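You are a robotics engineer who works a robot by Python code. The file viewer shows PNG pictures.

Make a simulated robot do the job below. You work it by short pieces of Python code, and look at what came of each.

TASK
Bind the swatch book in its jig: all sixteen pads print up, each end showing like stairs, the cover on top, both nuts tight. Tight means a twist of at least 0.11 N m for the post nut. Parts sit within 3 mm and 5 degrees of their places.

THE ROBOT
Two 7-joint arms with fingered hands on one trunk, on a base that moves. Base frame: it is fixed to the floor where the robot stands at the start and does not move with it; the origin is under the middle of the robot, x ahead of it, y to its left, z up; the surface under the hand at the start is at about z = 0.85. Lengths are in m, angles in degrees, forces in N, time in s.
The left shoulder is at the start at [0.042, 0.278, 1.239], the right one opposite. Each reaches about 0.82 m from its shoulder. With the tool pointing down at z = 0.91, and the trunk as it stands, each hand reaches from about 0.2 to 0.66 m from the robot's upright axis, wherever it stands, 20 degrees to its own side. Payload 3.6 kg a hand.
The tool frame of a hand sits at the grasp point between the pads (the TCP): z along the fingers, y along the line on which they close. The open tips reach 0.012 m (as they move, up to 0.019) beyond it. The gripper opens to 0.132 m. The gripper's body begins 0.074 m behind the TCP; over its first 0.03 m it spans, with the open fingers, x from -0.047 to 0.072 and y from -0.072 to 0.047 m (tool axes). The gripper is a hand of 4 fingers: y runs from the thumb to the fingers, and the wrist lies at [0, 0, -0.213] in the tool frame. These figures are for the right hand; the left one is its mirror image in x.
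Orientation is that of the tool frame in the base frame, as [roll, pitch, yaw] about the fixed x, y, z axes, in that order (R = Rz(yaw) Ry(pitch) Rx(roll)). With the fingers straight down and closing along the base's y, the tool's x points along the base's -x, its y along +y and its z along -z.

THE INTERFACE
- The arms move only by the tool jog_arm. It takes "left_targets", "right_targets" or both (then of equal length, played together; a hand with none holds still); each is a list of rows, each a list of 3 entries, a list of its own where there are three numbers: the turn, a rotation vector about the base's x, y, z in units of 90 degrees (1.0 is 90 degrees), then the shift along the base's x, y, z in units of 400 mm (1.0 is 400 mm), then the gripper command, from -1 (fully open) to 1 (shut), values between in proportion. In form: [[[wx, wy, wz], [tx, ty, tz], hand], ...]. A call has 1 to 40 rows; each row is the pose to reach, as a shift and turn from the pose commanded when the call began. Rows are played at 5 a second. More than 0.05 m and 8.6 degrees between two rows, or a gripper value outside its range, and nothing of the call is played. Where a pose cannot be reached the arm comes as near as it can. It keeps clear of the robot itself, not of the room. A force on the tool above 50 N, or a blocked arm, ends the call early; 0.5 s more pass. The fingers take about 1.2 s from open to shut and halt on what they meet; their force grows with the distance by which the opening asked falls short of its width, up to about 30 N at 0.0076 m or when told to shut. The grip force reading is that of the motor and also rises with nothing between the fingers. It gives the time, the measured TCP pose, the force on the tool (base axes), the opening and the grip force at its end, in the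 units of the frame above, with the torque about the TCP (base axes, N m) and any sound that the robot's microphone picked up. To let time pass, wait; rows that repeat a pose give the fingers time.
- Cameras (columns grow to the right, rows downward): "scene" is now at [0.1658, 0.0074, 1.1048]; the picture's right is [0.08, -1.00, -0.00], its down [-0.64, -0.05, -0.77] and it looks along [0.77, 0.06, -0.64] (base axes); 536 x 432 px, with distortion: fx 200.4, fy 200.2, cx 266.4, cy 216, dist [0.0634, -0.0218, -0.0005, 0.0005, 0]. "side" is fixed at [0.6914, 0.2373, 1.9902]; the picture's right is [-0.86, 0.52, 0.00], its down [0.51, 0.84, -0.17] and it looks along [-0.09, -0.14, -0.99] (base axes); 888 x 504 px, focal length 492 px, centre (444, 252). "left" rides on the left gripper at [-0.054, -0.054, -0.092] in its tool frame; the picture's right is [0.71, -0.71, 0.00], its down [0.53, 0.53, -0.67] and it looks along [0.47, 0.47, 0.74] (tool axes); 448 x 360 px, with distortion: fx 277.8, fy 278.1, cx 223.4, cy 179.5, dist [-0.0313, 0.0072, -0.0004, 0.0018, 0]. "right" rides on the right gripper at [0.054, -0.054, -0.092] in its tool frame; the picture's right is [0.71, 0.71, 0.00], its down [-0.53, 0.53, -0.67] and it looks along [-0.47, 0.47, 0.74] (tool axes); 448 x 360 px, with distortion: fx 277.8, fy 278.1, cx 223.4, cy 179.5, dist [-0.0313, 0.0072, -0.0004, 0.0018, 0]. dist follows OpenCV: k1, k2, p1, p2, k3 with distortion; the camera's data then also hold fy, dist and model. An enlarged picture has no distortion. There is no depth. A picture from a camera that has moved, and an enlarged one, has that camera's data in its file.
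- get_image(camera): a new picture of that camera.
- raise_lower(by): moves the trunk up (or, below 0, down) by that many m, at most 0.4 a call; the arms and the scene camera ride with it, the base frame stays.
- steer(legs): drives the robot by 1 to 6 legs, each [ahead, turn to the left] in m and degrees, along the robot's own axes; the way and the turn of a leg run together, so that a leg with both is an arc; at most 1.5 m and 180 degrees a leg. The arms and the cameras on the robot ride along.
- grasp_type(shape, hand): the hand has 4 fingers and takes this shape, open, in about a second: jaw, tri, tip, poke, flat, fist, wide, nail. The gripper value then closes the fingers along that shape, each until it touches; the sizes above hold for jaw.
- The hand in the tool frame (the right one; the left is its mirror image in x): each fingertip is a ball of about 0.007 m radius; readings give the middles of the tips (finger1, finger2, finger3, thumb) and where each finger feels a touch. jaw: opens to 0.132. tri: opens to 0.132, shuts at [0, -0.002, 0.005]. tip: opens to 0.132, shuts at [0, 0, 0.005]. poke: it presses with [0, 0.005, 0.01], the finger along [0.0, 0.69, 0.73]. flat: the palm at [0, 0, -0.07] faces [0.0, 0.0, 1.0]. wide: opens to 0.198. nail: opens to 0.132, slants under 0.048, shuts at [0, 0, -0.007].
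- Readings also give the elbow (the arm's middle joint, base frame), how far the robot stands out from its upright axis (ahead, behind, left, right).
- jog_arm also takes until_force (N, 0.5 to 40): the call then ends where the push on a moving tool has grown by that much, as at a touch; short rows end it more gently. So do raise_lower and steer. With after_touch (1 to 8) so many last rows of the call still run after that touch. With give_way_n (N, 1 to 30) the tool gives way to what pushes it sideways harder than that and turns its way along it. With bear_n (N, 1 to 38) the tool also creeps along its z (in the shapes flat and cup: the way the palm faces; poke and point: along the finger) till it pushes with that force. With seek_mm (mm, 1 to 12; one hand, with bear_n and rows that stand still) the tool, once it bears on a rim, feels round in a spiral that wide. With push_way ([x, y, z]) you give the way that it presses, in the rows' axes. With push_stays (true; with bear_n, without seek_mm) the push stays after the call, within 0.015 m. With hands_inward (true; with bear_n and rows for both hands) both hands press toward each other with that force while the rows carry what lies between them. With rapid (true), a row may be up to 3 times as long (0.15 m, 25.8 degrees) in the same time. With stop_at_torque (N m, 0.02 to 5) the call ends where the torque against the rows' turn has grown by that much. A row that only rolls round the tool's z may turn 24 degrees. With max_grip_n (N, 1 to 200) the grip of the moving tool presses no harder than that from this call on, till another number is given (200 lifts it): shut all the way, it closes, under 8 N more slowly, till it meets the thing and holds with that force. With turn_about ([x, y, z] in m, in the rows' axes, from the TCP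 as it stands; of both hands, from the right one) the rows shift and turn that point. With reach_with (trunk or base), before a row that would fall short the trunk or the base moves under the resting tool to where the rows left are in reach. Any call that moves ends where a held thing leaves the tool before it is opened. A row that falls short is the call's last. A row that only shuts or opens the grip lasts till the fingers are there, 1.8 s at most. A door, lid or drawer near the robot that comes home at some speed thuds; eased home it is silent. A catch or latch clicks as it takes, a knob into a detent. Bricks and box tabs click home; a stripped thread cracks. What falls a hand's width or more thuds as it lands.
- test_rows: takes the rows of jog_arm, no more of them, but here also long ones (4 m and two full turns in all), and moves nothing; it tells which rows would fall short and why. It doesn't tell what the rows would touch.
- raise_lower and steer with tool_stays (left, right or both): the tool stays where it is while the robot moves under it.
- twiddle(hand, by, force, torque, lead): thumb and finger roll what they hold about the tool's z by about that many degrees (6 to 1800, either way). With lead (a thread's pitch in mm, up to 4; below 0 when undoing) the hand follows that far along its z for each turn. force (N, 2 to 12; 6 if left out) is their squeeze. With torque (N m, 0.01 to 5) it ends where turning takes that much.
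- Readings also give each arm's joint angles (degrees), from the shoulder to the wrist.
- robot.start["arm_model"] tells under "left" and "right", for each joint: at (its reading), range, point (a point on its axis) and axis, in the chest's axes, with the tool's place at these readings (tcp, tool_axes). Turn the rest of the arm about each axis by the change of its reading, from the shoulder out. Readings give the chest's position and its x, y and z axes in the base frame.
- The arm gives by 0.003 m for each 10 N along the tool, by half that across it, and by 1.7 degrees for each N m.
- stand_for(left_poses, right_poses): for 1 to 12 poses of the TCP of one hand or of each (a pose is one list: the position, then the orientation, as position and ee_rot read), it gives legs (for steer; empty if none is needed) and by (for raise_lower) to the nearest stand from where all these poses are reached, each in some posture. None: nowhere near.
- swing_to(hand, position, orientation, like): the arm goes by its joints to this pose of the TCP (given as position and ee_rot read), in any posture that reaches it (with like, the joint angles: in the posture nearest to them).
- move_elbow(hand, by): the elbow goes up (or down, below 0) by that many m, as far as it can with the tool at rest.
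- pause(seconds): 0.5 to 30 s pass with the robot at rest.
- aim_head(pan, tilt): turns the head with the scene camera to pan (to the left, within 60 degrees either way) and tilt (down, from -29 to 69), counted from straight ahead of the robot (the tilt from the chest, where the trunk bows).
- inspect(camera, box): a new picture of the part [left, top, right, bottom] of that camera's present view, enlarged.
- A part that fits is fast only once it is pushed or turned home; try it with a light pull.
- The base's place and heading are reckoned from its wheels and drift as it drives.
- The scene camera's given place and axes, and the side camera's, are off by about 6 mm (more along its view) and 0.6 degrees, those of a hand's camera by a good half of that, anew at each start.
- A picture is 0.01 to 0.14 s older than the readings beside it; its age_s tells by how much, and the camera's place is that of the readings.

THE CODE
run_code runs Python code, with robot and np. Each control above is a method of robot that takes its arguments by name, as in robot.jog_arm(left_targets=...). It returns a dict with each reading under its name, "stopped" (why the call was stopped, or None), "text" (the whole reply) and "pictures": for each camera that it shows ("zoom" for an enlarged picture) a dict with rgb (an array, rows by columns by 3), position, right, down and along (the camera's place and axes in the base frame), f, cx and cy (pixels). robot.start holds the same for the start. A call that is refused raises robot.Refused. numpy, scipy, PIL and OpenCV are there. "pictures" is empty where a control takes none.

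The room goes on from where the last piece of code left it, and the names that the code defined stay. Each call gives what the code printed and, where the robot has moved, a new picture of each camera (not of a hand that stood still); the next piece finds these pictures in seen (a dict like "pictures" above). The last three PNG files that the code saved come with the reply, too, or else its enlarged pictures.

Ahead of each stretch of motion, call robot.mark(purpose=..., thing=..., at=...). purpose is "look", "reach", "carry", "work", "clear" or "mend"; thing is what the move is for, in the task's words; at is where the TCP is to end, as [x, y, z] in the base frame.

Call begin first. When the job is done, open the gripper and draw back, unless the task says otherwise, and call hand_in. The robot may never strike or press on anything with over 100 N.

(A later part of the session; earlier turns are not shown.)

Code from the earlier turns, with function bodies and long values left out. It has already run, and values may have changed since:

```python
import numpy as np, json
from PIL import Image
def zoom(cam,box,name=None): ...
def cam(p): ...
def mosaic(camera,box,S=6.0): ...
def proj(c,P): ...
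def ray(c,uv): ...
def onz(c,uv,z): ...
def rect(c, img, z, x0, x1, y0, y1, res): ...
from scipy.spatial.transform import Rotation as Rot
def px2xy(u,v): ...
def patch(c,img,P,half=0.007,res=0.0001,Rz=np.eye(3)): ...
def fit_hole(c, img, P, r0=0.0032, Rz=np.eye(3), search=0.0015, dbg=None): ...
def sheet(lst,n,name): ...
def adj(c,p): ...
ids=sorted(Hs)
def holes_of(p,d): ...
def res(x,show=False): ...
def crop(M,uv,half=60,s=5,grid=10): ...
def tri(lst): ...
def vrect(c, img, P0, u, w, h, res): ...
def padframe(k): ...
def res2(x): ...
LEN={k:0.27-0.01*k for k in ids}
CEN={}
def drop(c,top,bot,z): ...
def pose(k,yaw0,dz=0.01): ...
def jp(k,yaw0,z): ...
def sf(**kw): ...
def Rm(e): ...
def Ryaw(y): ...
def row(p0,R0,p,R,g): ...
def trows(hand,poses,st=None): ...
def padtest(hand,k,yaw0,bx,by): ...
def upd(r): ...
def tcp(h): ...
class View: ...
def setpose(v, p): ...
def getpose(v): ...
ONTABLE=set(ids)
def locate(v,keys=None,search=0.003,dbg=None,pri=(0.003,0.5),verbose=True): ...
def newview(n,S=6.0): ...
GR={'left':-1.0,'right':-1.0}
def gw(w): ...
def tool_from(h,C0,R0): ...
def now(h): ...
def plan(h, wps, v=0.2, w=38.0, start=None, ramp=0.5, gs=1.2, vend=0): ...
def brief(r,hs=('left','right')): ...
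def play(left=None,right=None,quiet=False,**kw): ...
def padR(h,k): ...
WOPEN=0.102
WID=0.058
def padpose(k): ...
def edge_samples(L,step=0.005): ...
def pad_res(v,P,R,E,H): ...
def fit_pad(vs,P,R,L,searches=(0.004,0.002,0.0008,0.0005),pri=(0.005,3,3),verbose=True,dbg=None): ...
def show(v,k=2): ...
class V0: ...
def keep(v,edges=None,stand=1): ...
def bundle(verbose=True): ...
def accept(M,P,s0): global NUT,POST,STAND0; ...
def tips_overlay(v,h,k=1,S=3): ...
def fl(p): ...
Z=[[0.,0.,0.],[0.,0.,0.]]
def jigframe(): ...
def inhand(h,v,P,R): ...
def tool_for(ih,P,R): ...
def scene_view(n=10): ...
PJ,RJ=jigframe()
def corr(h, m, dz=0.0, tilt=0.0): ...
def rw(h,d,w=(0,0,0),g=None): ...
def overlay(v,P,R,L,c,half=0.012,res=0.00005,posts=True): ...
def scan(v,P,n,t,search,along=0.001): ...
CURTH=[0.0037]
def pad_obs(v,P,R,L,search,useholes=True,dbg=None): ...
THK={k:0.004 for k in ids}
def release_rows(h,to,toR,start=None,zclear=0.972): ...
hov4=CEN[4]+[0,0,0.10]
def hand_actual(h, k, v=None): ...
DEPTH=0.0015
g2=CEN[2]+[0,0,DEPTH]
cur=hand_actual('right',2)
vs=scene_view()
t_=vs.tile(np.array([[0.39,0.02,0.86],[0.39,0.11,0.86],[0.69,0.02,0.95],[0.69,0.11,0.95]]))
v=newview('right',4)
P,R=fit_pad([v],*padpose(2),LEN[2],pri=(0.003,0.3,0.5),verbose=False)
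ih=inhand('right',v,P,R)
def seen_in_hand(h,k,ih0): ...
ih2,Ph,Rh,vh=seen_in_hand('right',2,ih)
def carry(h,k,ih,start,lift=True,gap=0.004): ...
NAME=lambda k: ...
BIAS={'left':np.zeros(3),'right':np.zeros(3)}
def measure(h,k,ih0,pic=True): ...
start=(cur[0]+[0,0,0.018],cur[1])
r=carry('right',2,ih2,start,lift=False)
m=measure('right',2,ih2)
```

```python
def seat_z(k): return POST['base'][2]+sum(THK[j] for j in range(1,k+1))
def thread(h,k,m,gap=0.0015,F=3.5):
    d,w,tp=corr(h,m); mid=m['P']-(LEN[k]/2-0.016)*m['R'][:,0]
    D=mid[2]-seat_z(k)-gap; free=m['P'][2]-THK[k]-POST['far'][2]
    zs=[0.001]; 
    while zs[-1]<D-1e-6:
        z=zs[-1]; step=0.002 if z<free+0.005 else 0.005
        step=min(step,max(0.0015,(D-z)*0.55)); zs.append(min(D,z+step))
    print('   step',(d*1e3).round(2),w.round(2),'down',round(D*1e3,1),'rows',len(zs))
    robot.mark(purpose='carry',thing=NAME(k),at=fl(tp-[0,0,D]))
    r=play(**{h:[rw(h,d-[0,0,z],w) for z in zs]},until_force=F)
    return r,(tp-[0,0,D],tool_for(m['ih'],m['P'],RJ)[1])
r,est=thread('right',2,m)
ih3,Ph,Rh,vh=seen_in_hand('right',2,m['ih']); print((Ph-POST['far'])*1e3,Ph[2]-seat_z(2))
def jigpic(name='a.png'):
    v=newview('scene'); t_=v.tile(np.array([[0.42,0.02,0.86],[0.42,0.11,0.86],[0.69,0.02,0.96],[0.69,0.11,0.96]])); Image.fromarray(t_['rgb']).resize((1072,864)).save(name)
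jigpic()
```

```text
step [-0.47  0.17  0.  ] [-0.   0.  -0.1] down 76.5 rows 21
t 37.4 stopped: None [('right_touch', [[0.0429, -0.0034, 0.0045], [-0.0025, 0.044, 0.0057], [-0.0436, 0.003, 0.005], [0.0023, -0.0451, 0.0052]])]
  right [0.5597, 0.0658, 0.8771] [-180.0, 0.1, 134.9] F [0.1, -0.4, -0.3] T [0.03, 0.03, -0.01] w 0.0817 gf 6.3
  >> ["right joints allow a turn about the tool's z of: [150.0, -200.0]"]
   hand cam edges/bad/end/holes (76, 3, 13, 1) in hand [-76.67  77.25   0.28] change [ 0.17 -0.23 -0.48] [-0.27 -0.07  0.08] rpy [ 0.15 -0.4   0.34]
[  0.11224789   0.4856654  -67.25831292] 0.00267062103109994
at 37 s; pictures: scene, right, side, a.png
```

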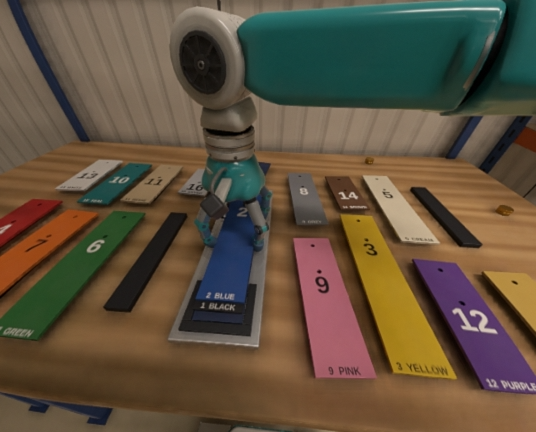

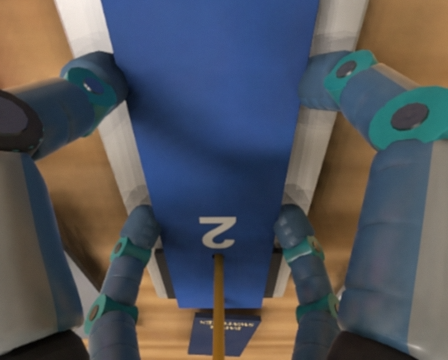

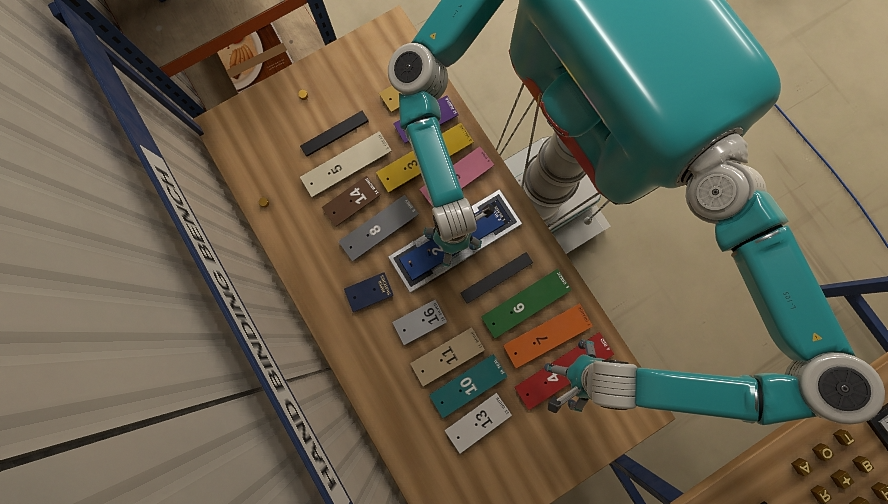

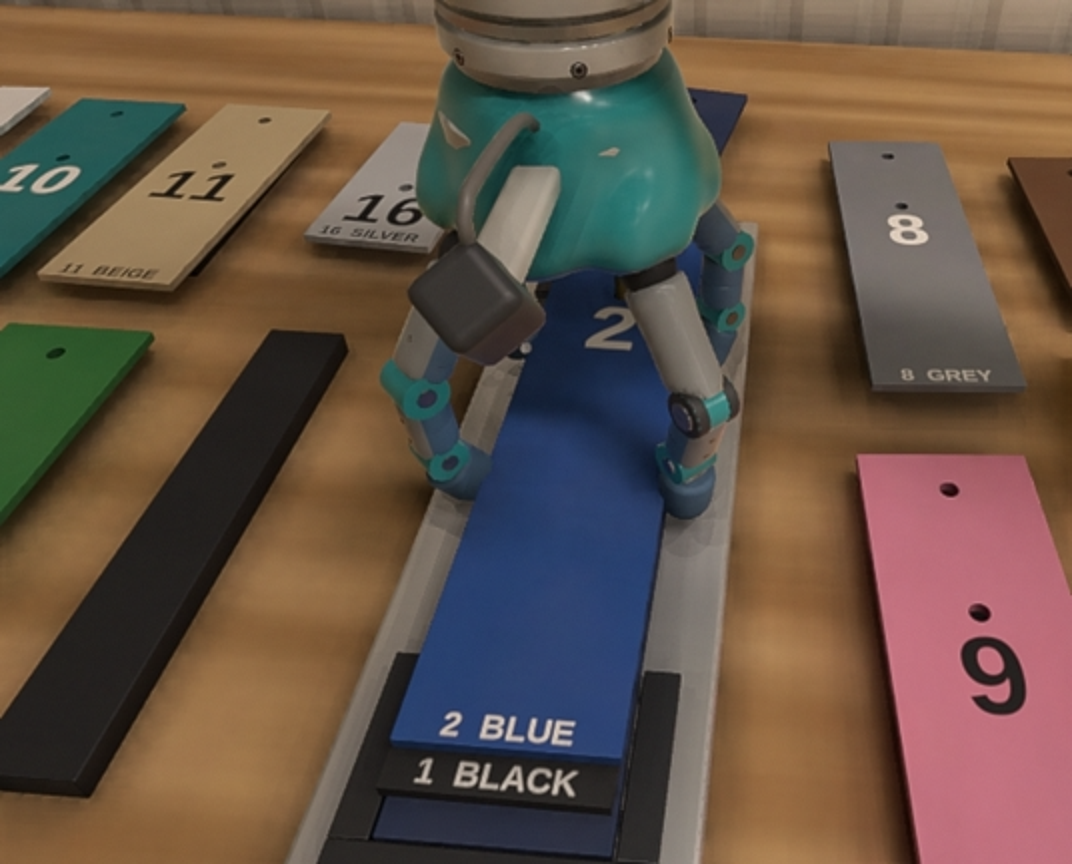

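```python
def clearance(k,shift=0.0,lat=0.039):
    P,u,v=padframe(k); out=[]
    for sv in(1,-1):
        best=1
        for su in(1,-1):
            for e in(0,0.004,0.008):
                q=CEN[k]+(shift+su*(lat+e))*u+sv*lat*v
                for j in ids:
                    if j<=k: continue
                    Pj,uj,vj=padframe(j); d=q-CEN[j]; a=max(abs(d@uj)-LEN[j]/2,0); b=max(abs(d@vj)-WID/2,0); best=min(best,np.hypot(a,b))
        out.append(round(best*1e3,1))
    return out
for k in range(3,18): print(k,clearance(k))
WOPEN=0.098
def grasp_pose(h,k,shift=0.0): return CEN[k]+shift*padframe(k)[1]+[0,0,DEPTH],padR(h,k)
def leave_rows(h,start,wps):
    p=start[0]; GR0=GR[h]; GR[h]=gw(WOPEN)
    rows=plan(h,[(np.r_[p[:2],max(0.984,p[2]+0.03)],None,None,0.015,0.15)]+wps,start=start); GR[h]=GR0
    return [rw(h,[0,0,0],g=gw(0.091)),rw(h,[0,0,0],g=gw(WOPEN))]+rows
def down_wps(h,k,shift=0.0):
    g,R=grasp_pose(h,k,shift)
    return [(g+[0,0,0.09],R,None,0.05),(g+[0,0,0.02],None,None,0.005,0.15),(g,None,None,0,0.06)]
robot.mark(purpose='reach',thing='pad 3',at=fl(grasp_pose('right',3)[0]))
rows=leave_rows('right',est,down_wps('right',3)); print(len(rows))
r=play(right=rows)
cur=hand_actual('right',3); g,R=grasp_pose('right',3); print((cur[0]-g)*1e3,(cur[1]*R.inv()).as_rotvec(degrees=True))
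jigpic()
```

```text
3 [np.float64(13.8), np.float64(14.0)]
4 [np.float64(90.2), np.float64(12.4)]
5 [np.float64(16.8), np.float64(90.8)]
6 [np.float64(15.4), np.float64(90.4)]
7 [np.float64(77.2), np.float64(82.8)]
8 [np.float64(53.5), np.float64(23.3)]
9 [np.float64(167.2), np.float64(91.2)]
10 [np.float64(6.9), np.float64(8.5)]
11 [np.float64(83.8), np.float64(27.9)]
12 [np.float64(97.4), np.float64(19.6)]
13 [np.float64(258.9), np.float64(181.3)]
14 [np.float64(138.6), np.float64(181.2)]
15 [np.float64(392.7), np.float64(457.8)]
16 [np.float64(121.7), np.float64(44.0)]
17 [1000.0, 1000.0]
17
t 42.3 stopped: None []
  right [0.5068, -0.1454, 0.8672] [179.9, 0.0, 135.4] F [0.1, -0.4, -0.4] T [-0.01, -0.01, 0.0] w 0.0963 gf 0.1
  >> ["right joints allow a turn about the tool's z of: [150.0, -220.0]"]
   right edges 84 bad 0 holes 1 tool by pad [ 507.5 -146.3  867.1] minus reading [-0.58 -0.63  0.47] [ 0.05  0.02 -0.13]
[ 0.07210745 -0.20390621  0.09893853] [ 0.00894284 -0.1726616   0.00562387]
at 42 s; pictures: scene, right, side, a.png
```

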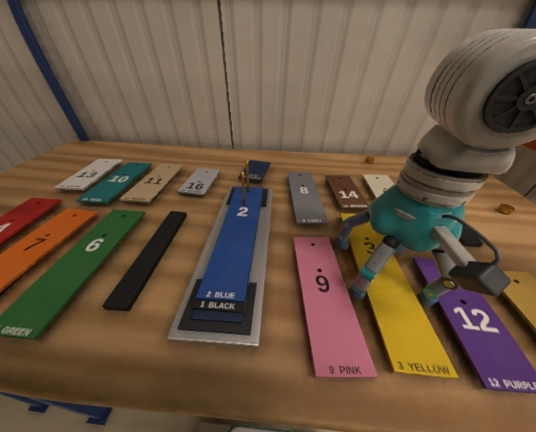

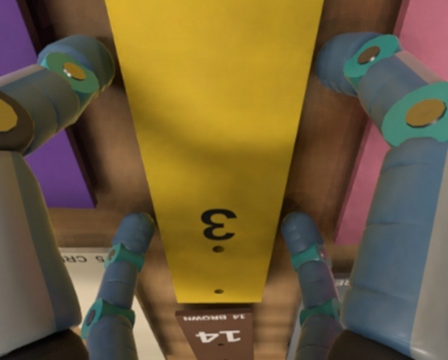

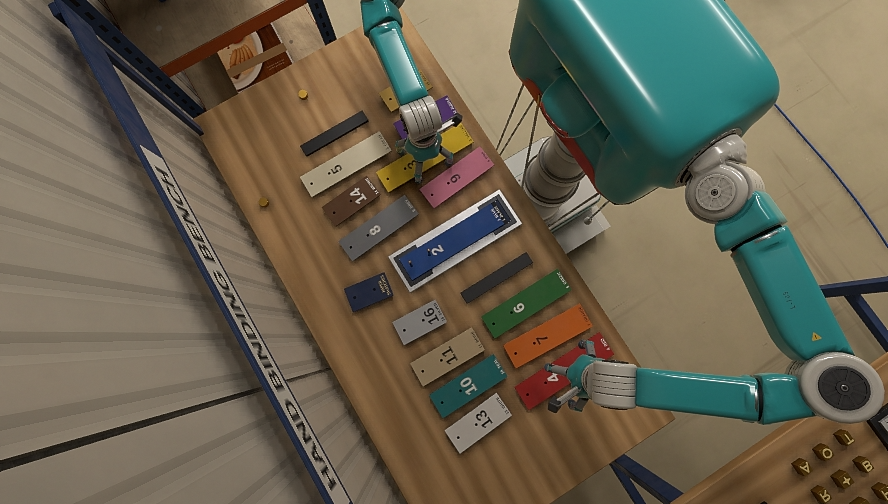

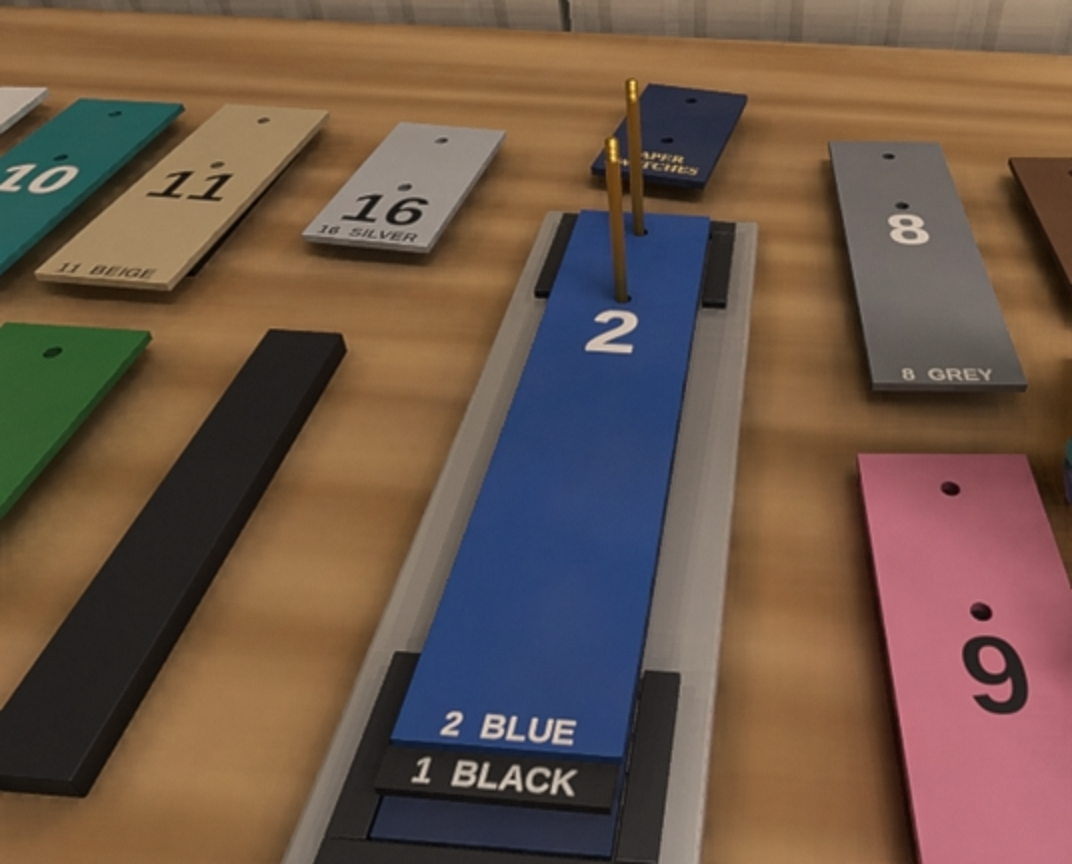

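```python
DEPTH=0.001
def grip(h,k,cur,shift=0.0):
    g,R=grasp_pose(h,k,shift); d=g-cur[0]; d[0]=0
    if np.abs(d).max()<0.0007: d=d*0
    robot.mark(purpose='reach',thing=NAME(k),at=fl(g))
    r=play(**{h:[rw(h,d,g=1.0)]},max_grip_n=6)
    CURTH[0]=THK[k]; v=newview(h,4); P,R=fit_pad([v],*padpose(k),LEN[k],pri=(0.003,0.3,0.5),verbose=False); ih=inhand(h,v,P,R); print('   in hand',(ih[0]*1e3).round(2),len(v.last[0]),len(v.lastbad),len(v.last[1]))
    ok=len(r.get(h+'_touch',[]))==4 and 0.078<r[h+'_grip_width']<0.088 and ih[0][2]<0.0026
    if ok: ONTABLE.discard(k)
    return ok,ih,(cur[0]+d,cur[1])
ok,ih,start=grip('right',3,cur)
if ok:
    r=carry('right',3,ih,start); m=measure('right',3,ih)
```

```text
t 43.4 stopped: None [('right_touch', [[0.0441, -0.0029, 0.0047], [-0.0028, 0.0436, 0.0056], [-0.0447, 0.0029, 0.0049], [0.0039, -0.0454, 0.0057]])]
  right [0.5066, -0.1455, 0.8673] [179.9, 0.0, 135.4] F [-1.0, -0.3, -0.5] T [-0.02, 0.02, -0.01] w 0.0843 gf 6.6
  >> ["right joints allow a turn about the tool's z of: [150.0, -220.0]"]
   in hand [-73.72  73.68   2.09] 78 2 0
t 46.5 stopped: None [('right_touch', [[0.0427, -0.0025, 0.0053], [-0.0031, 0.0435, 0.0051], [-0.0449, 0.003, 0.0046], [0.0022, -0.0451, 0.0053]])]
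  right [0.5657, 0.0658, 0.9533] [179.9, 0.0, 135.4] F [-0.4, 0.8, -1.2] T [0.02, -0.03, -0.01] w 0.082 gf 5.8
  >> ["right joints allow a turn about the tool's z of: [150.0, -210.0]"]
   hand cam edges/bad/end/holes (75, 2, 14, 2) in hand [-73.45  73.71   2.24] change [0.28 0.03 0.15] [ 0.17 -0.09 -0.16] rpy [-0.14  0.07  0.75]
scene holes 17 / 17 med px 0.08 shift [-0.08 -0.1  -0.03] turn [-0.01 -0.01  0.01] sd [0.11 0.09 0.03]
   scene edges 111 / 111 holes 0 / 0 med 0.19
   pad [669.25  65.93 952.34] rpy [-0.14  0.01  0.7 ] sd [0.13 0.06 0.09] [0.12 0.02 0.02]
   hand far hole - post [-0.79  1.24  8.84] near [-0.9   0.86  8.96]
   scene far hole - post [-0.73  0.98  7.65] near [-0.84  0.66  7.71]
at 46 s; pictures: scene, right, side, a.png
```

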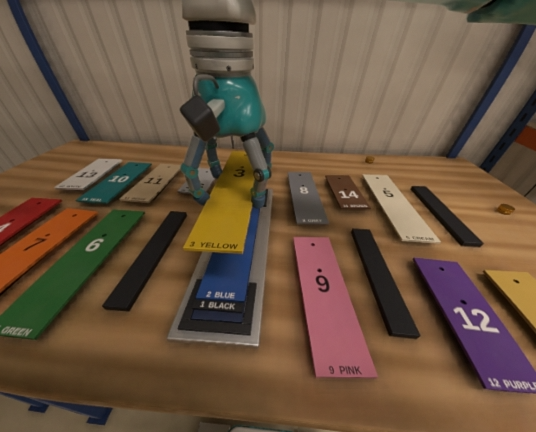

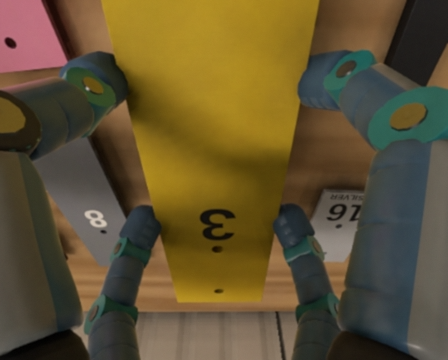

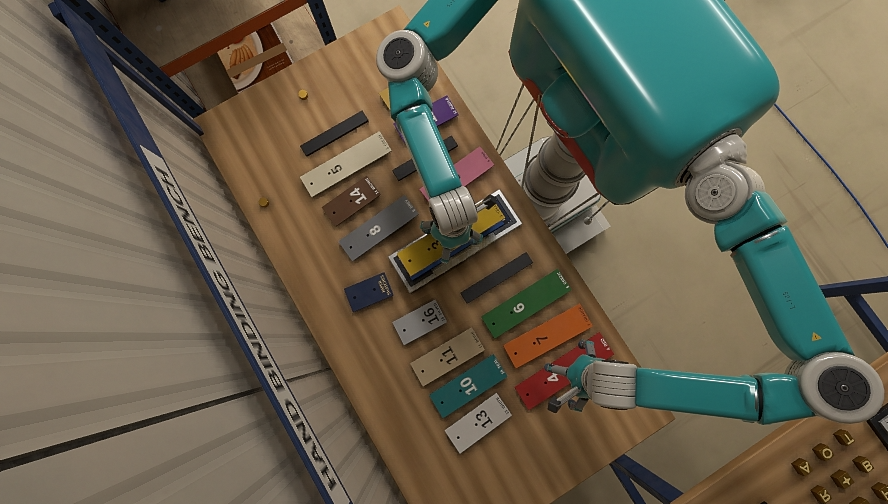

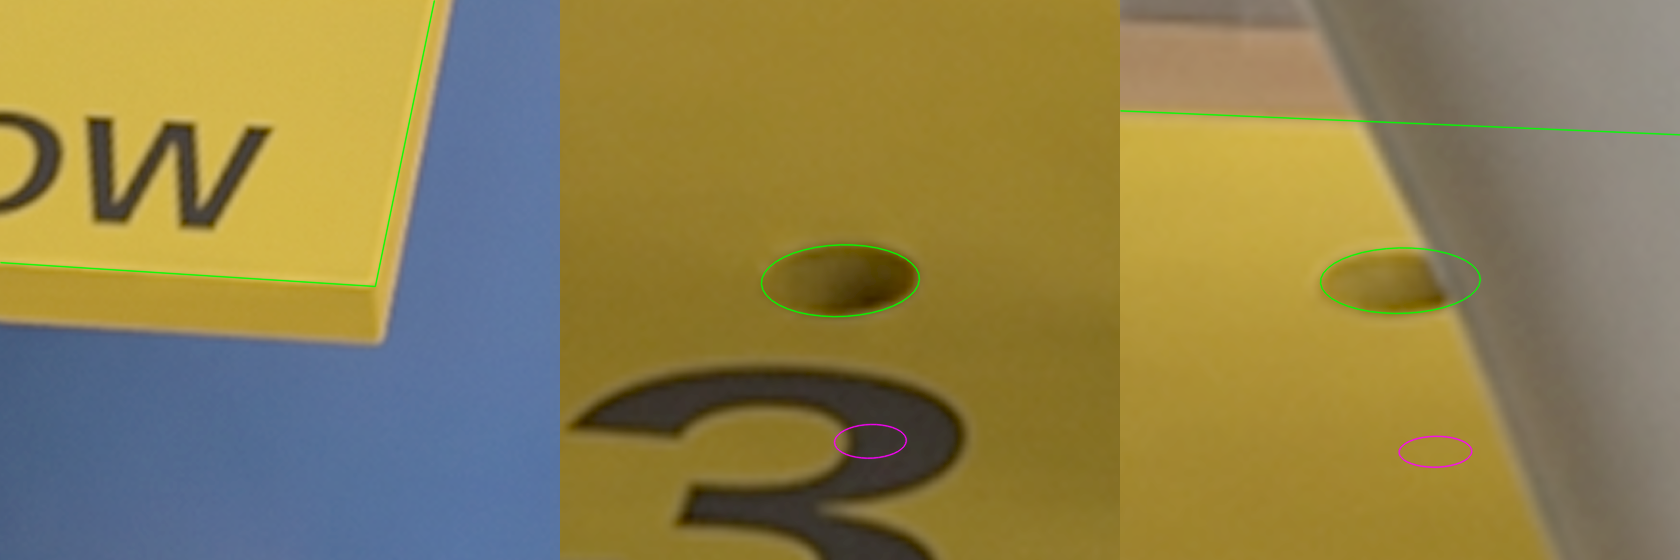

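```python
def hover(h,k,shift=0.0):
    g,R=grasp_pose(h,k,shift); return [(g+[0,0,0.10],R,None,0)]
def down_from_hover(h,k,shift=0.0):
    cur=hand_actual(h,k); g,R=grasp_pose(h,k,shift)
    return plan(h,[(g+[0,0,0.03],R,gw(WOPEN),0.01,0.15),(g,None,None,0,0.06)],start=cur)
def at_pad(h,k,shift=0.0):
    cur=hand_actual(h,k); g,R=grasp_pose(h,k,shift); print('   off by',((cur[0]-g)*1e3).round(2),(cur[1]*R.inv()).as_rotvec(degrees=True).round(2)); return cur
def seated(h,k,m,r):
    ih3,Ph,Rh,vh=seen_in_hand(h,k,m['ih']); mid=Ph-(LEN[k]/2-0.016)*Rh[:,0]
    print('   hole-post',((Ph-POST['far'])*1e3).round(1)[:2],'gap mm',round((mid[2]-seat_z(k))*1e3,1))
    return r['stopped'] is None and mid[2]-seat_z(k)<0.0045 and np.abs((Ph-POST['far'])[:2]).max()<0.003
r,est=thread('right',3,m)
if seated('right',3,m,r):
    L=down_from_hover('left',4)
    robot.mark(purpose='reach',thing='pad 4',at=fl(grasp_pose('left',4)[0]))
    r=play(right=leave_rows('right',est,hover('right',5)),left=L)
    cur=at_pad('left',4)
jigpic()
```

```text
step [ 0.78 -0.27  0.  ] [-0.    0.   -0.39] down 72.1 rows 20
t 51.0 stopped: None [('right_touch', [[0.0441, -0.0029, 0.0049], [-0.0033, 0.0438, 0.0053], [-0.0433, 0.0025, 0.0043], [0.0031, -0.0449, 0.0056]])]
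  right [0.5675, 0.0648, 0.8815] [179.9, 0.0, 135.0] F [0.5, 0.3, -1.0] T [0.0, 0.03, 0.0] w 0.0816 gf 6.4
  >> ["right joints allow a turn about the tool's z of: [150.0, -200.0]"]
   hand cam edges/bad/end/holes (74, 3, 13, 0) in hand [-73.17  73.9    1.94] change [ 0.27  0.19 -0.29] [-0.27  0.05 -0.02] rpy [-0.04 -0.09  0.27]
   hole-post [ 0.5 -0.1] gap mm 1.8
   left edges 78 bad 0 holes 0 tool by pad [498.5 445.5 964.8] minus reading [-0.04  0.74 -0.85] [ 0.19  0.03 -0.04]
t 54.6 stopped: None []
  left [0.498, 0.4426, 0.8674] [-179.9, 0.1, -134.7] F [0.0, 0.3, -1.1] T [-0.01, 0.01, -0.06] w 0.0979 gf 0.1
  right [0.6786, -0.2309, 0.9657] [-179.8, 0.2, 134.9] F [0.1, 0.0, 0.6] T [0.01, -0.03, 0.01] w 0.0974 gf 0.0
  >> ["left joints allow a turn about the tool's z of: [160.0, -180.0]", "right joints allow a turn about the tool's z of: [170.0, -170.0]"]
   left edges 84 bad 0 holes 1 tool by pad [498.5 443.9 866.1] minus reading [-0.88  0.15  1.05] [ 0.28 -0.08 -0.04]
   off by [ 0.18  0.16 -0.36] [-0.02 -0.01 -0.18]
at 55 s; pictures: scene, right, left, side, a.png
```

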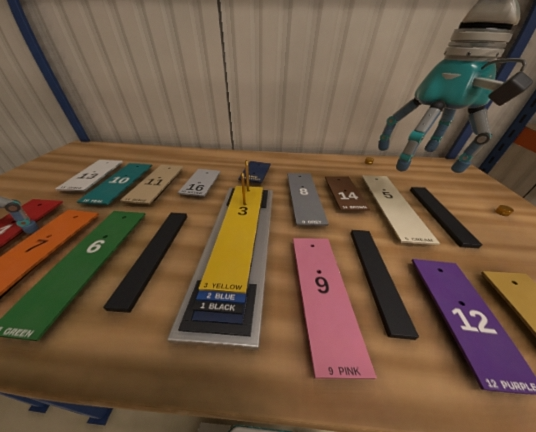

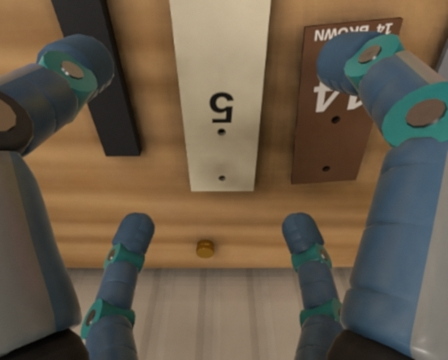

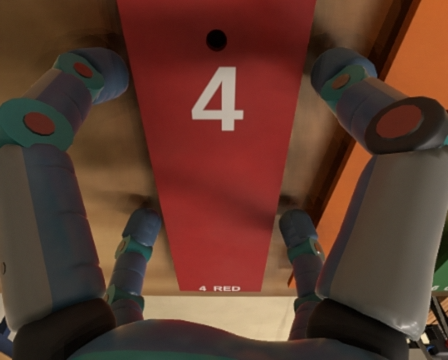

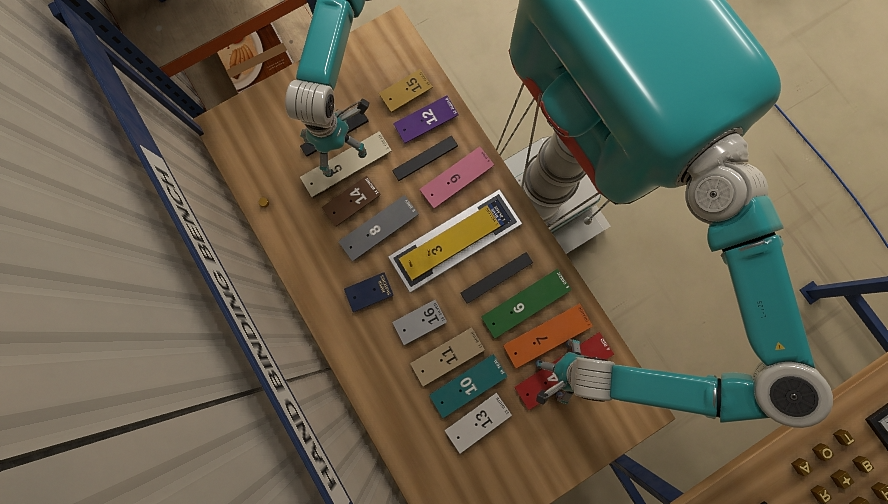

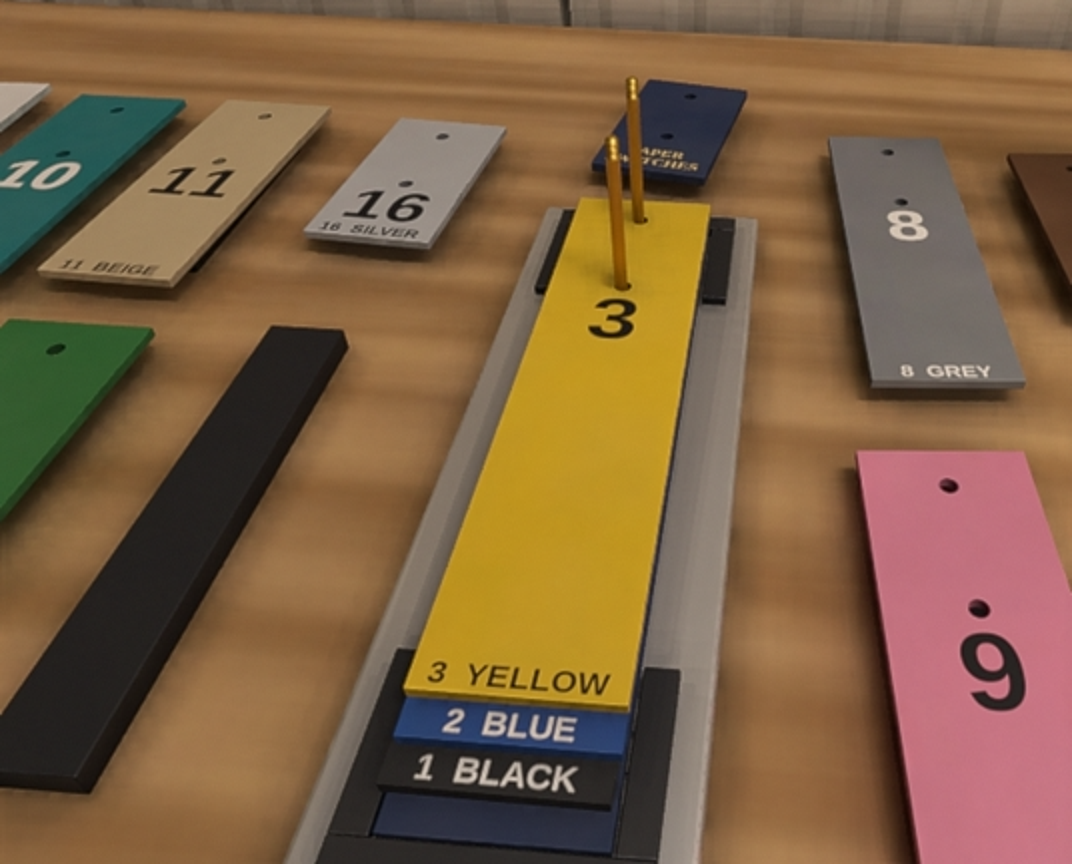

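```python
def carry(h,k,ih,start,gap=0.004):
    tp,tR=tool_for(ih,PJ+[0,0,THK[k]+gap],RJ); tp=tp+BIAS[h]
    p=start[0]; zc=0.972
    w=[(p+[0,0,0.010],None,None,0.002,0.06)]
    if abs(p[1]-tp[1])>0.2: w+=[(p+[0,0,0.04],None,None,0.015,0.15),(np.r_[p[:2]+0.25*(tp-p)[:2],zc],None,None,0.05)]
    else: w+=[(np.r_[p[:2],zc],None,None,0.03)]
    w+=[(np.r_[tp[:2],zc],tR,None,0.012),(tp,None,None,0,0.06)]
    rows=plan(h,w,v=0.18,start=start)
    robot.mark(purpose='carry',thing=NAME(k),at=fl(tp))
    return play(**{h:rows+[rows[-1]]})
ok,ih,start=grip('left',4,cur)
if ok:
    r=carry('left',4,ih,start); m=measure('left',4,ih)
```

```text
t 55.9 stopped: None [('left_touch', [[-0.043, -0.004, 0.0061], [0.0039, 0.0448, 0.0059], [0.0443, 0.003, 0.0047], [-0.0044, -0.0472, 0.0058]])]
  left [0.4979, 0.4426, 0.8673] [-179.9, 0.1, -134.7] F [0.3, 0.0, 0.0] T [-0.01, -0.02, -0.02] w 0.0855 gf 5.8
  >> ["left joints allow a turn about the tool's z of: [160.0, -180.0]"]
   in hand [-68.08 -72.73   0.67] 78 2 1
t 60.8 stopped: None [('left_touch', [[-0.0425, -0.0021, 0.0045], [0.0025, 0.0448, 0.0047], [0.0436, 0.0032, 0.0044], [-0.0034, -0.0462, 0.0057]])]
  left [0.5702, 0.066, 0.9532] [-179.9, 0.3, -133.7] F [-0.4, 0.0, -0.4] T [-0.02, -0.03, -0.02] w 0.0826 gf 5.8
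  >> ["left joints allow a turn about the tool's z of: [210.0, -140.0]"]
   hand cam edges/bad/end/holes (75, 4, 14, 0) in hand [-68.13 -72.67   0.77] change [-0.05  0.06  0.1 ] [-0.19 -0.03 -0.01] rpy [ 0.09 -0.07  0.1 ]
scene holes 16 / 16 med px 0.06 shift [-0.05 -0.11 -0.07] turn [-0.   -0.01  0.01] sd [0.11 0.1  0.04]
   scene edges 111 / 112 holes 1 / 1 med 0.16
   pad [671.29  64.41 952.22] rpy [ 0.34 -0.18 -0.  ] sd [0.14 0.06 0.08] [0.11 0.03 0.02]
   hand far hole - post [-0.48 -1.71  7.75] near [-0.6  -1.54  7.74]
   scene far hole - post [ 1.32 -0.54  7.53] near [ 1.21 -0.28  7.43]
at 61 s; pictures: scene, left, side, a.png
```

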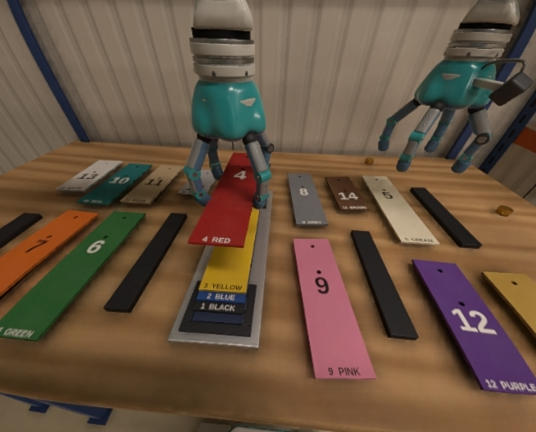

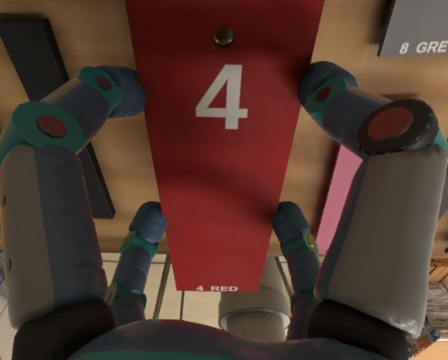

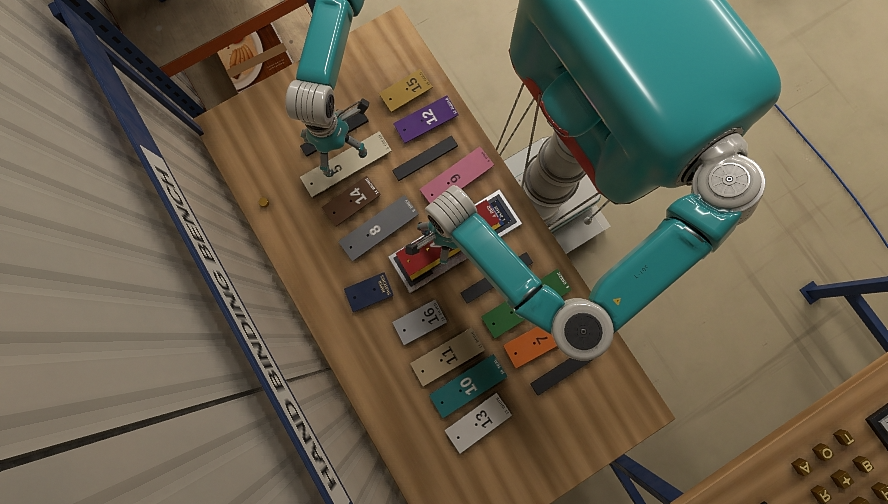

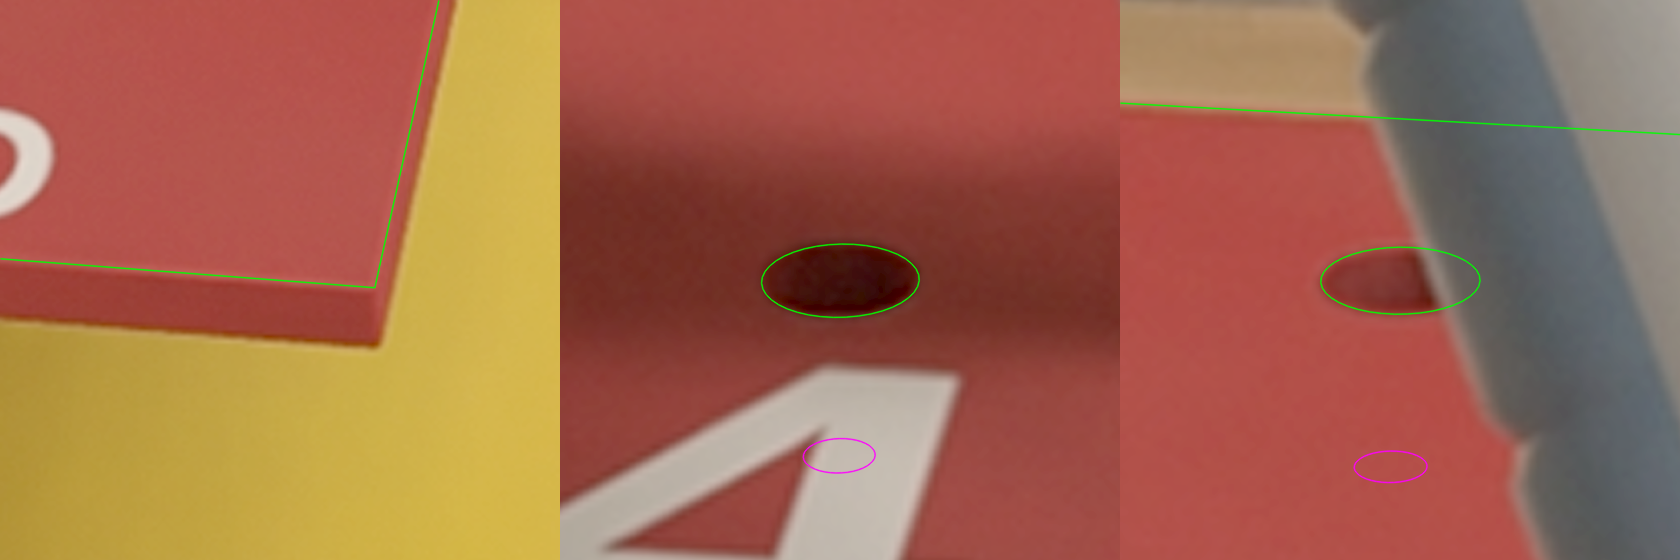

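```python
r,est=thread('left',4,m)
if seated('left',4,m,r):
    Rr_=down_from_hover('right',5)
    robot.mark(purpose='reach',thing='pad 5',at=fl(grasp_pose('right',5)[0]))
    r=play(left=leave_rows('left',est,hover('left',6)),right=Rr_)
    cur=at_pad('right',5)
jigpic()
```

```text
step [-1.27 -0.    0.  ] [0.   0.   0.31] down 67.7 rows 19
t 65.1 stopped: None [('left_touch', [[-0.042, -0.0031, 0.0049], [0.0023, 0.0446, 0.0054], [0.0439, 0.0027, 0.0041], [-0.003, -0.0459, 0.0049]])]
  left [0.5684, 0.0654, 0.8857] [180.0, 0.3, -133.3] F [-0.1, -0.7, -0.1] T [0.0, 0.01, 0.01] w 0.082 gf 5.6
  >> ["left joints allow a turn about the tool's z of: [210.0, -160.0]"]
   hand cam edges/bad/end/holes (79, 1, 14, 0) in hand [-67.1  -71.84  -0.41] change [ 1.03  0.83 -1.18] [ 0.56 -0.19  0.05] rpy [-0.16 -0.53  0.49]
   hole-post [-3.1 -1.3] gap mm 1.6
at 65 s; pictures: scene, left, side, a.png
```

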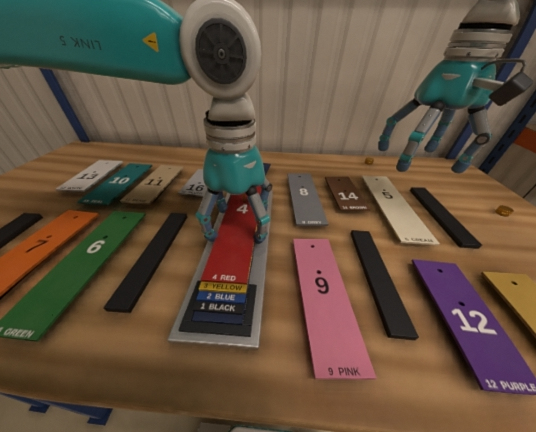

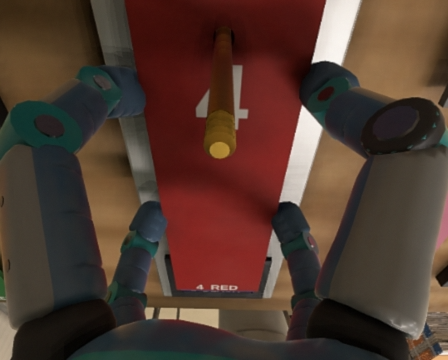

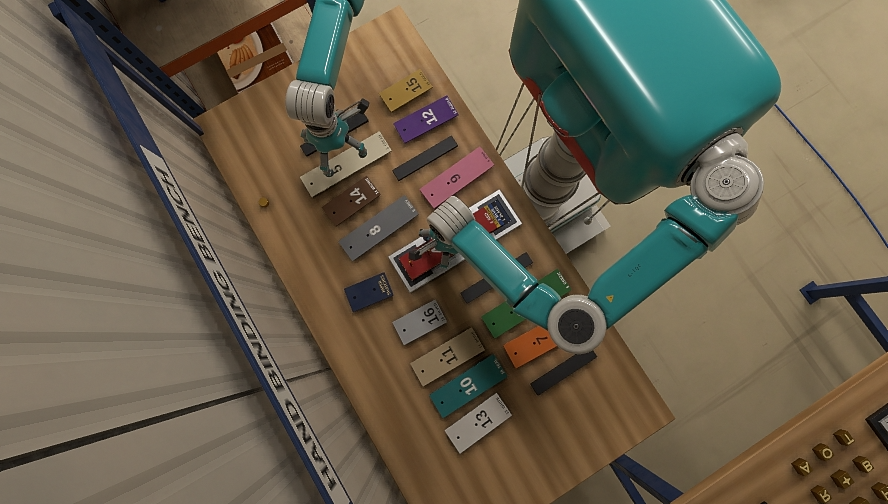

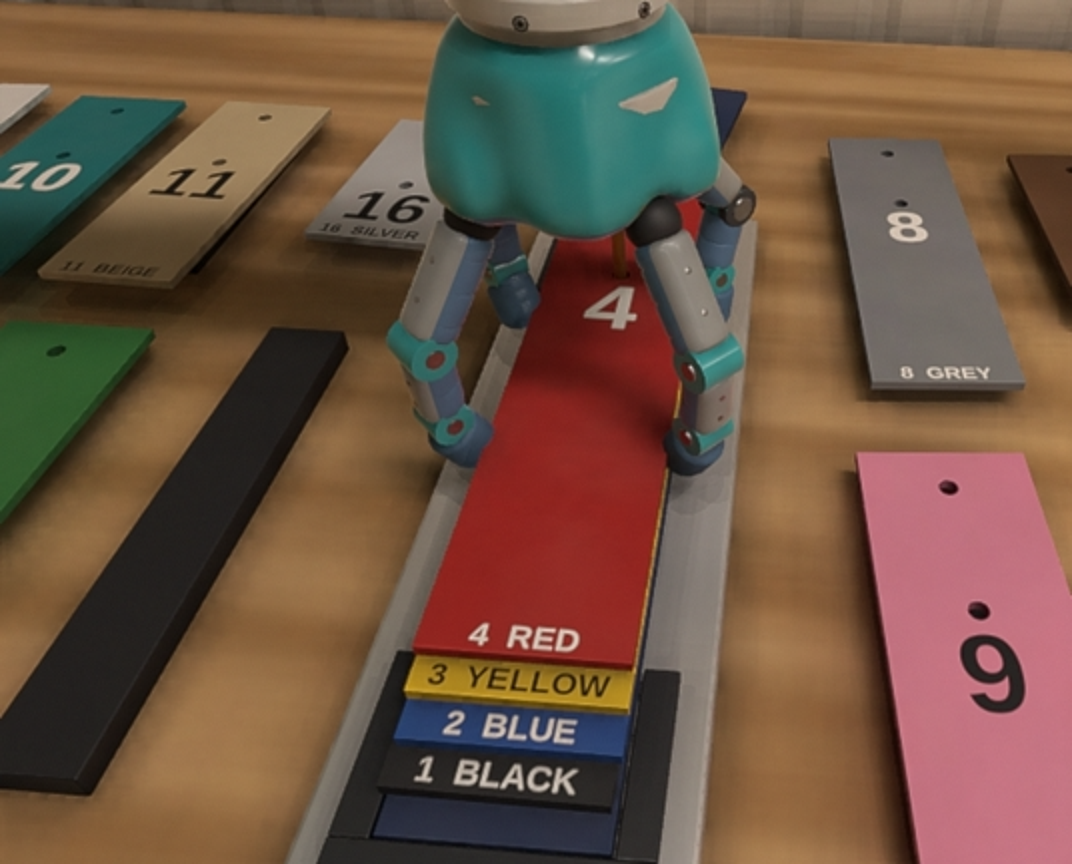

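```python
def seated(h,k,m,r):
    ih3,Ph,Rh,vh=seen_in_hand(h,k,m['ih']); mid=Ph-(LEN[k]/2-0.016)*Rh[:,0]
    print('   hole-post',((Ph-POST['far'])*1e3).round(1)[:2],'gap mm',round((mid[2]-seat_z(k))*1e3,1))
    return r['stopped'] is None and mid[2]-seat_z(k)<0.0045 and np.abs((Ph-POST['far'])[:2]).max()<0.0045 and abs(Rh[2,0])<0.03
def fetch(h,k,cur,shift=0.0):
    g,R=grasp_pose(h,k,shift)
    if np.abs(cur[0]-g).max()>0.0025: print('too far off'); return None
    ok,ih,start=grip(h,k,cur,shift)
    if not ok: print('grip not ok'); return None
    r=carry(h,k,ih,start); return measure(h,k,ih)
Rr_=down_from_hover('right',5)
robot.mark(purpose='reach',thing='pad 5',at=fl(grasp_pose('right',5)[0]))
r=play(left=leave_rows('left',est,hover('left',6)),right=Rr_)
cur=at_pad('right',5)
m=fetch('right',5,cur)
```

```text
right edges 74 bad 0 holes 2 tool by pad [ 678.4 -230.5  967. ] minus reading [ 1.01 -0.91 -0.52] [-0.02  0.01 -0.05]
t 68.3 stopped: None []
  left [0.4878, 0.2735, 0.9679] [179.8, 0.3, -134.3] F [-0.3, 0.0, 0.2] T [0.01, 0.0, -0.01] w 0.0982 gf 0.0
  right [0.6789, -0.2288, 0.8663] [-179.9, -0.3, 135.2] F [0.4, 0.6, 0.3] T [0.02, 0.02, -0.01] w 0.0974 gf 0.1
  >> ["left joints allow a turn about the tool's z of: [200.0, -140.0]", "right joints allow a turn about the tool's z of: [220.0, -170.0]"]
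   right edges 80 bad 0 holes 2 tool by pad [ 678.6 -228.6  866.9] minus reading [ 0.62 -0.83  0.21] [ 0.07  0.04 -0.09]
   off by [0.55 1.32 0.37] [ 0.05  0.22 -0.17]
t 69.0 stopped: None []
  right [0.6785, -0.2306, 0.865] [-179.9, -0.2, 135.2] F [0.3, 0.1, -0.4] T [-0.01, 0.0, -0.02] w 0.0901 gf 0.0
  >> ["right joints allow a turn about the tool's z of: [220.0, -170.0]"]
   in hand [-65.82  66.36   0.18] 80 0 2
grip not ok
at 69 s; pictures: scene, right, left, side, 957_zoom.png, 958_zoom.png, 959_zoom.png
```

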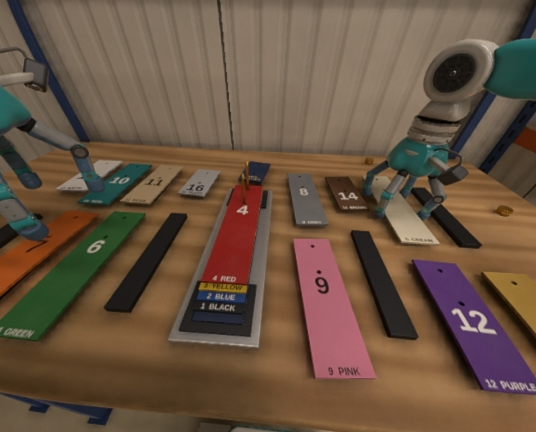

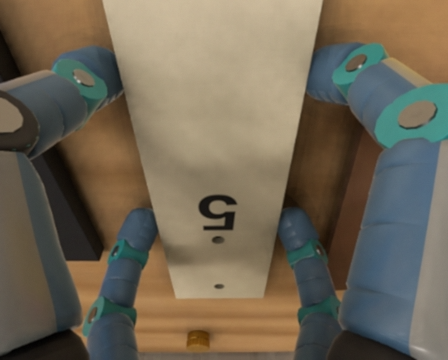

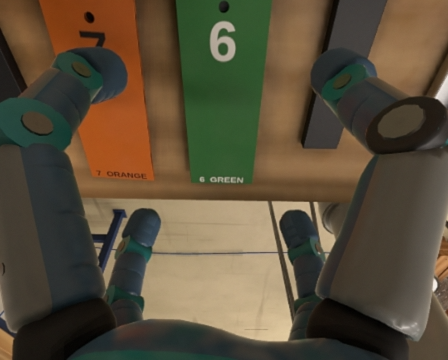

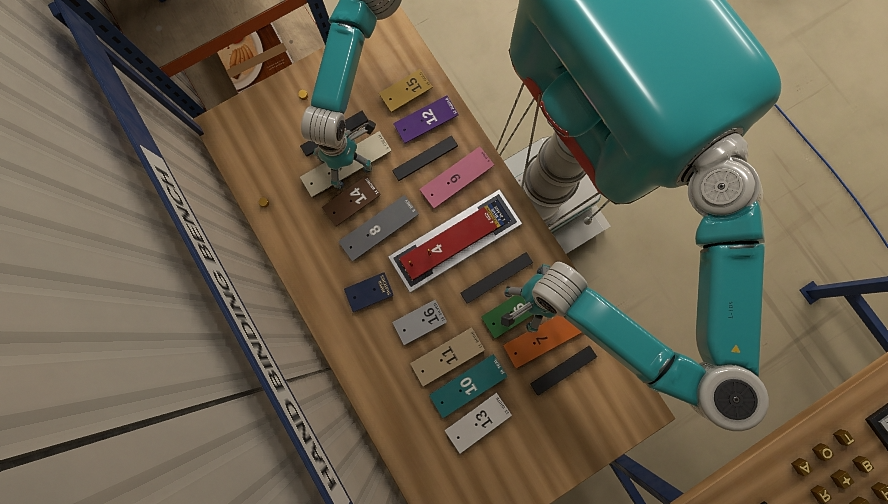

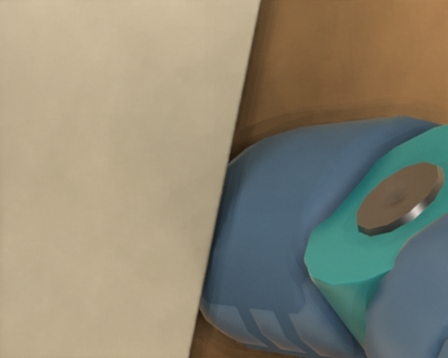

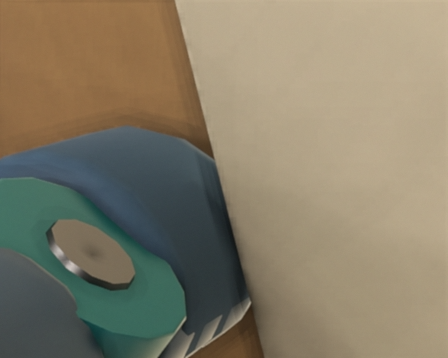

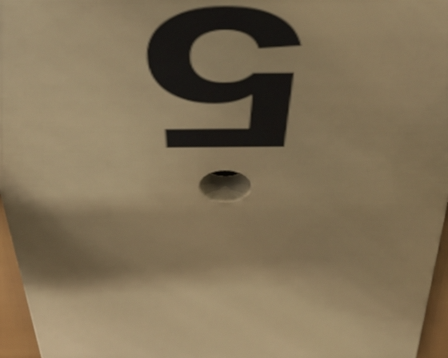

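```python
def grip(h,k,cur,shift=0.0):
    g,R=grasp_pose(h,k,shift); d=g-cur[0]; d[0]=0
    if np.abs(d).max()<0.0009: d=d*0
    robot.mark(purpose='reach',thing=NAME(k),at=fl(g))
    r=play(**{h:([rw(h,d)] if d.any() else [])+[rw(h,d,g=1.0)]},max_grip_n=6)
    if len(r.get(h+'_touch',[]))<4 or r[h+'_gripper_force']<4: r=play(**{h:[rw(h,[0,0,0],g=1.0)]*2})
    CURTH[0]=THK[k]; v=newview(h,4); P,R=fit_pad([v],*padpose(k),LEN[k],pri=(0.003,0.3,0.5),verbose=False); ih=inhand(h,v,P,R); print('   in hand',(ih[0]*1e3).round(2),len(v.last[0]),len(v.lastbad),len(v.last[1]))
    ok=len(r.get(h+'_touch',[]))==4 and 0.078<r[h+'_grip_width']<0.088 and ih[0][2]<0.0026
    if ok: ONTABLE.discard(k)
    return ok,ih,(cur[0]+d,cur[1])
g,R=grasp_pose('right',5)
cur=(np.r_[cur[0][0],g[1:]],cur[1])
m=fetch('right',5,cur)
```

```text
t 69.7 stopped: None [('right_touch', [[0.0428, -0.0032, 0.0053], [-0.0029, 0.0443, 0.0051], [-0.0434, 0.0033, 0.0052], [0.0027, -0.0462, 0.0052]])]
  right [0.6784, -0.2308, 0.8648] [-179.8, -0.3, 135.2] F [0.6, 1.0, -0.5] T [0.0, -0.03, -0.05] w 0.0829 gf 6.3
  >> ["right joints allow a turn about the tool's z of: [220.0, -170.0]"]
   in hand [-65.64  66.22  -0.49] 73 2 1
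t 73.4 stopped: None [('right_touch', [[0.0439, -0.0027, 0.0046], [-0.0033, 0.0421, 0.0032], [-0.0441, 0.0022, 0.003], [0.0026, -0.0454, 0.0052]])]
  right [0.5755, 0.0654, 0.9509] [-179.8, -0.4, 134.7] F [-0.2, -0.3, 0.2] T [0.01, 0.0, -0.03] w 0.0818 gf 5.9
  >> ["right joints allow a turn about the tool's z of: [150.0, -200.0]"]
   hand cam edges/bad/end/holes (75, 0, 14, 1) in hand [-65.34  65.98  -2.83] change [ 0.3  -0.24 -2.34] [-0.9  -0.86 -0.05] rpy [-0.03 -1.35  0.31]
scene holes 17 / 17 med px 0.08 shift [-0.01 -0.11 -0.09] turn [-0.   -0.01  0.01] sd [0.11 0.09 0.04]
   scene edges 106 / 107 holes 2 / 2 med 0.19
   pad [669.61  64.84 954.75] rpy [ 0.12 -1.43  0.3 ] sd [0.18 0.06 0.09] [0.13 0.03 0.02]
   hand far hole - post [ 0.34 -0.43 10.61] near [ 0.24 -0.44  9.53]
   scene far hole - post [-0.37 -0.11 10.06] near [-0.47 -0.11  8.91]
at 73 s; pictures: scene, right, side, a.png
```

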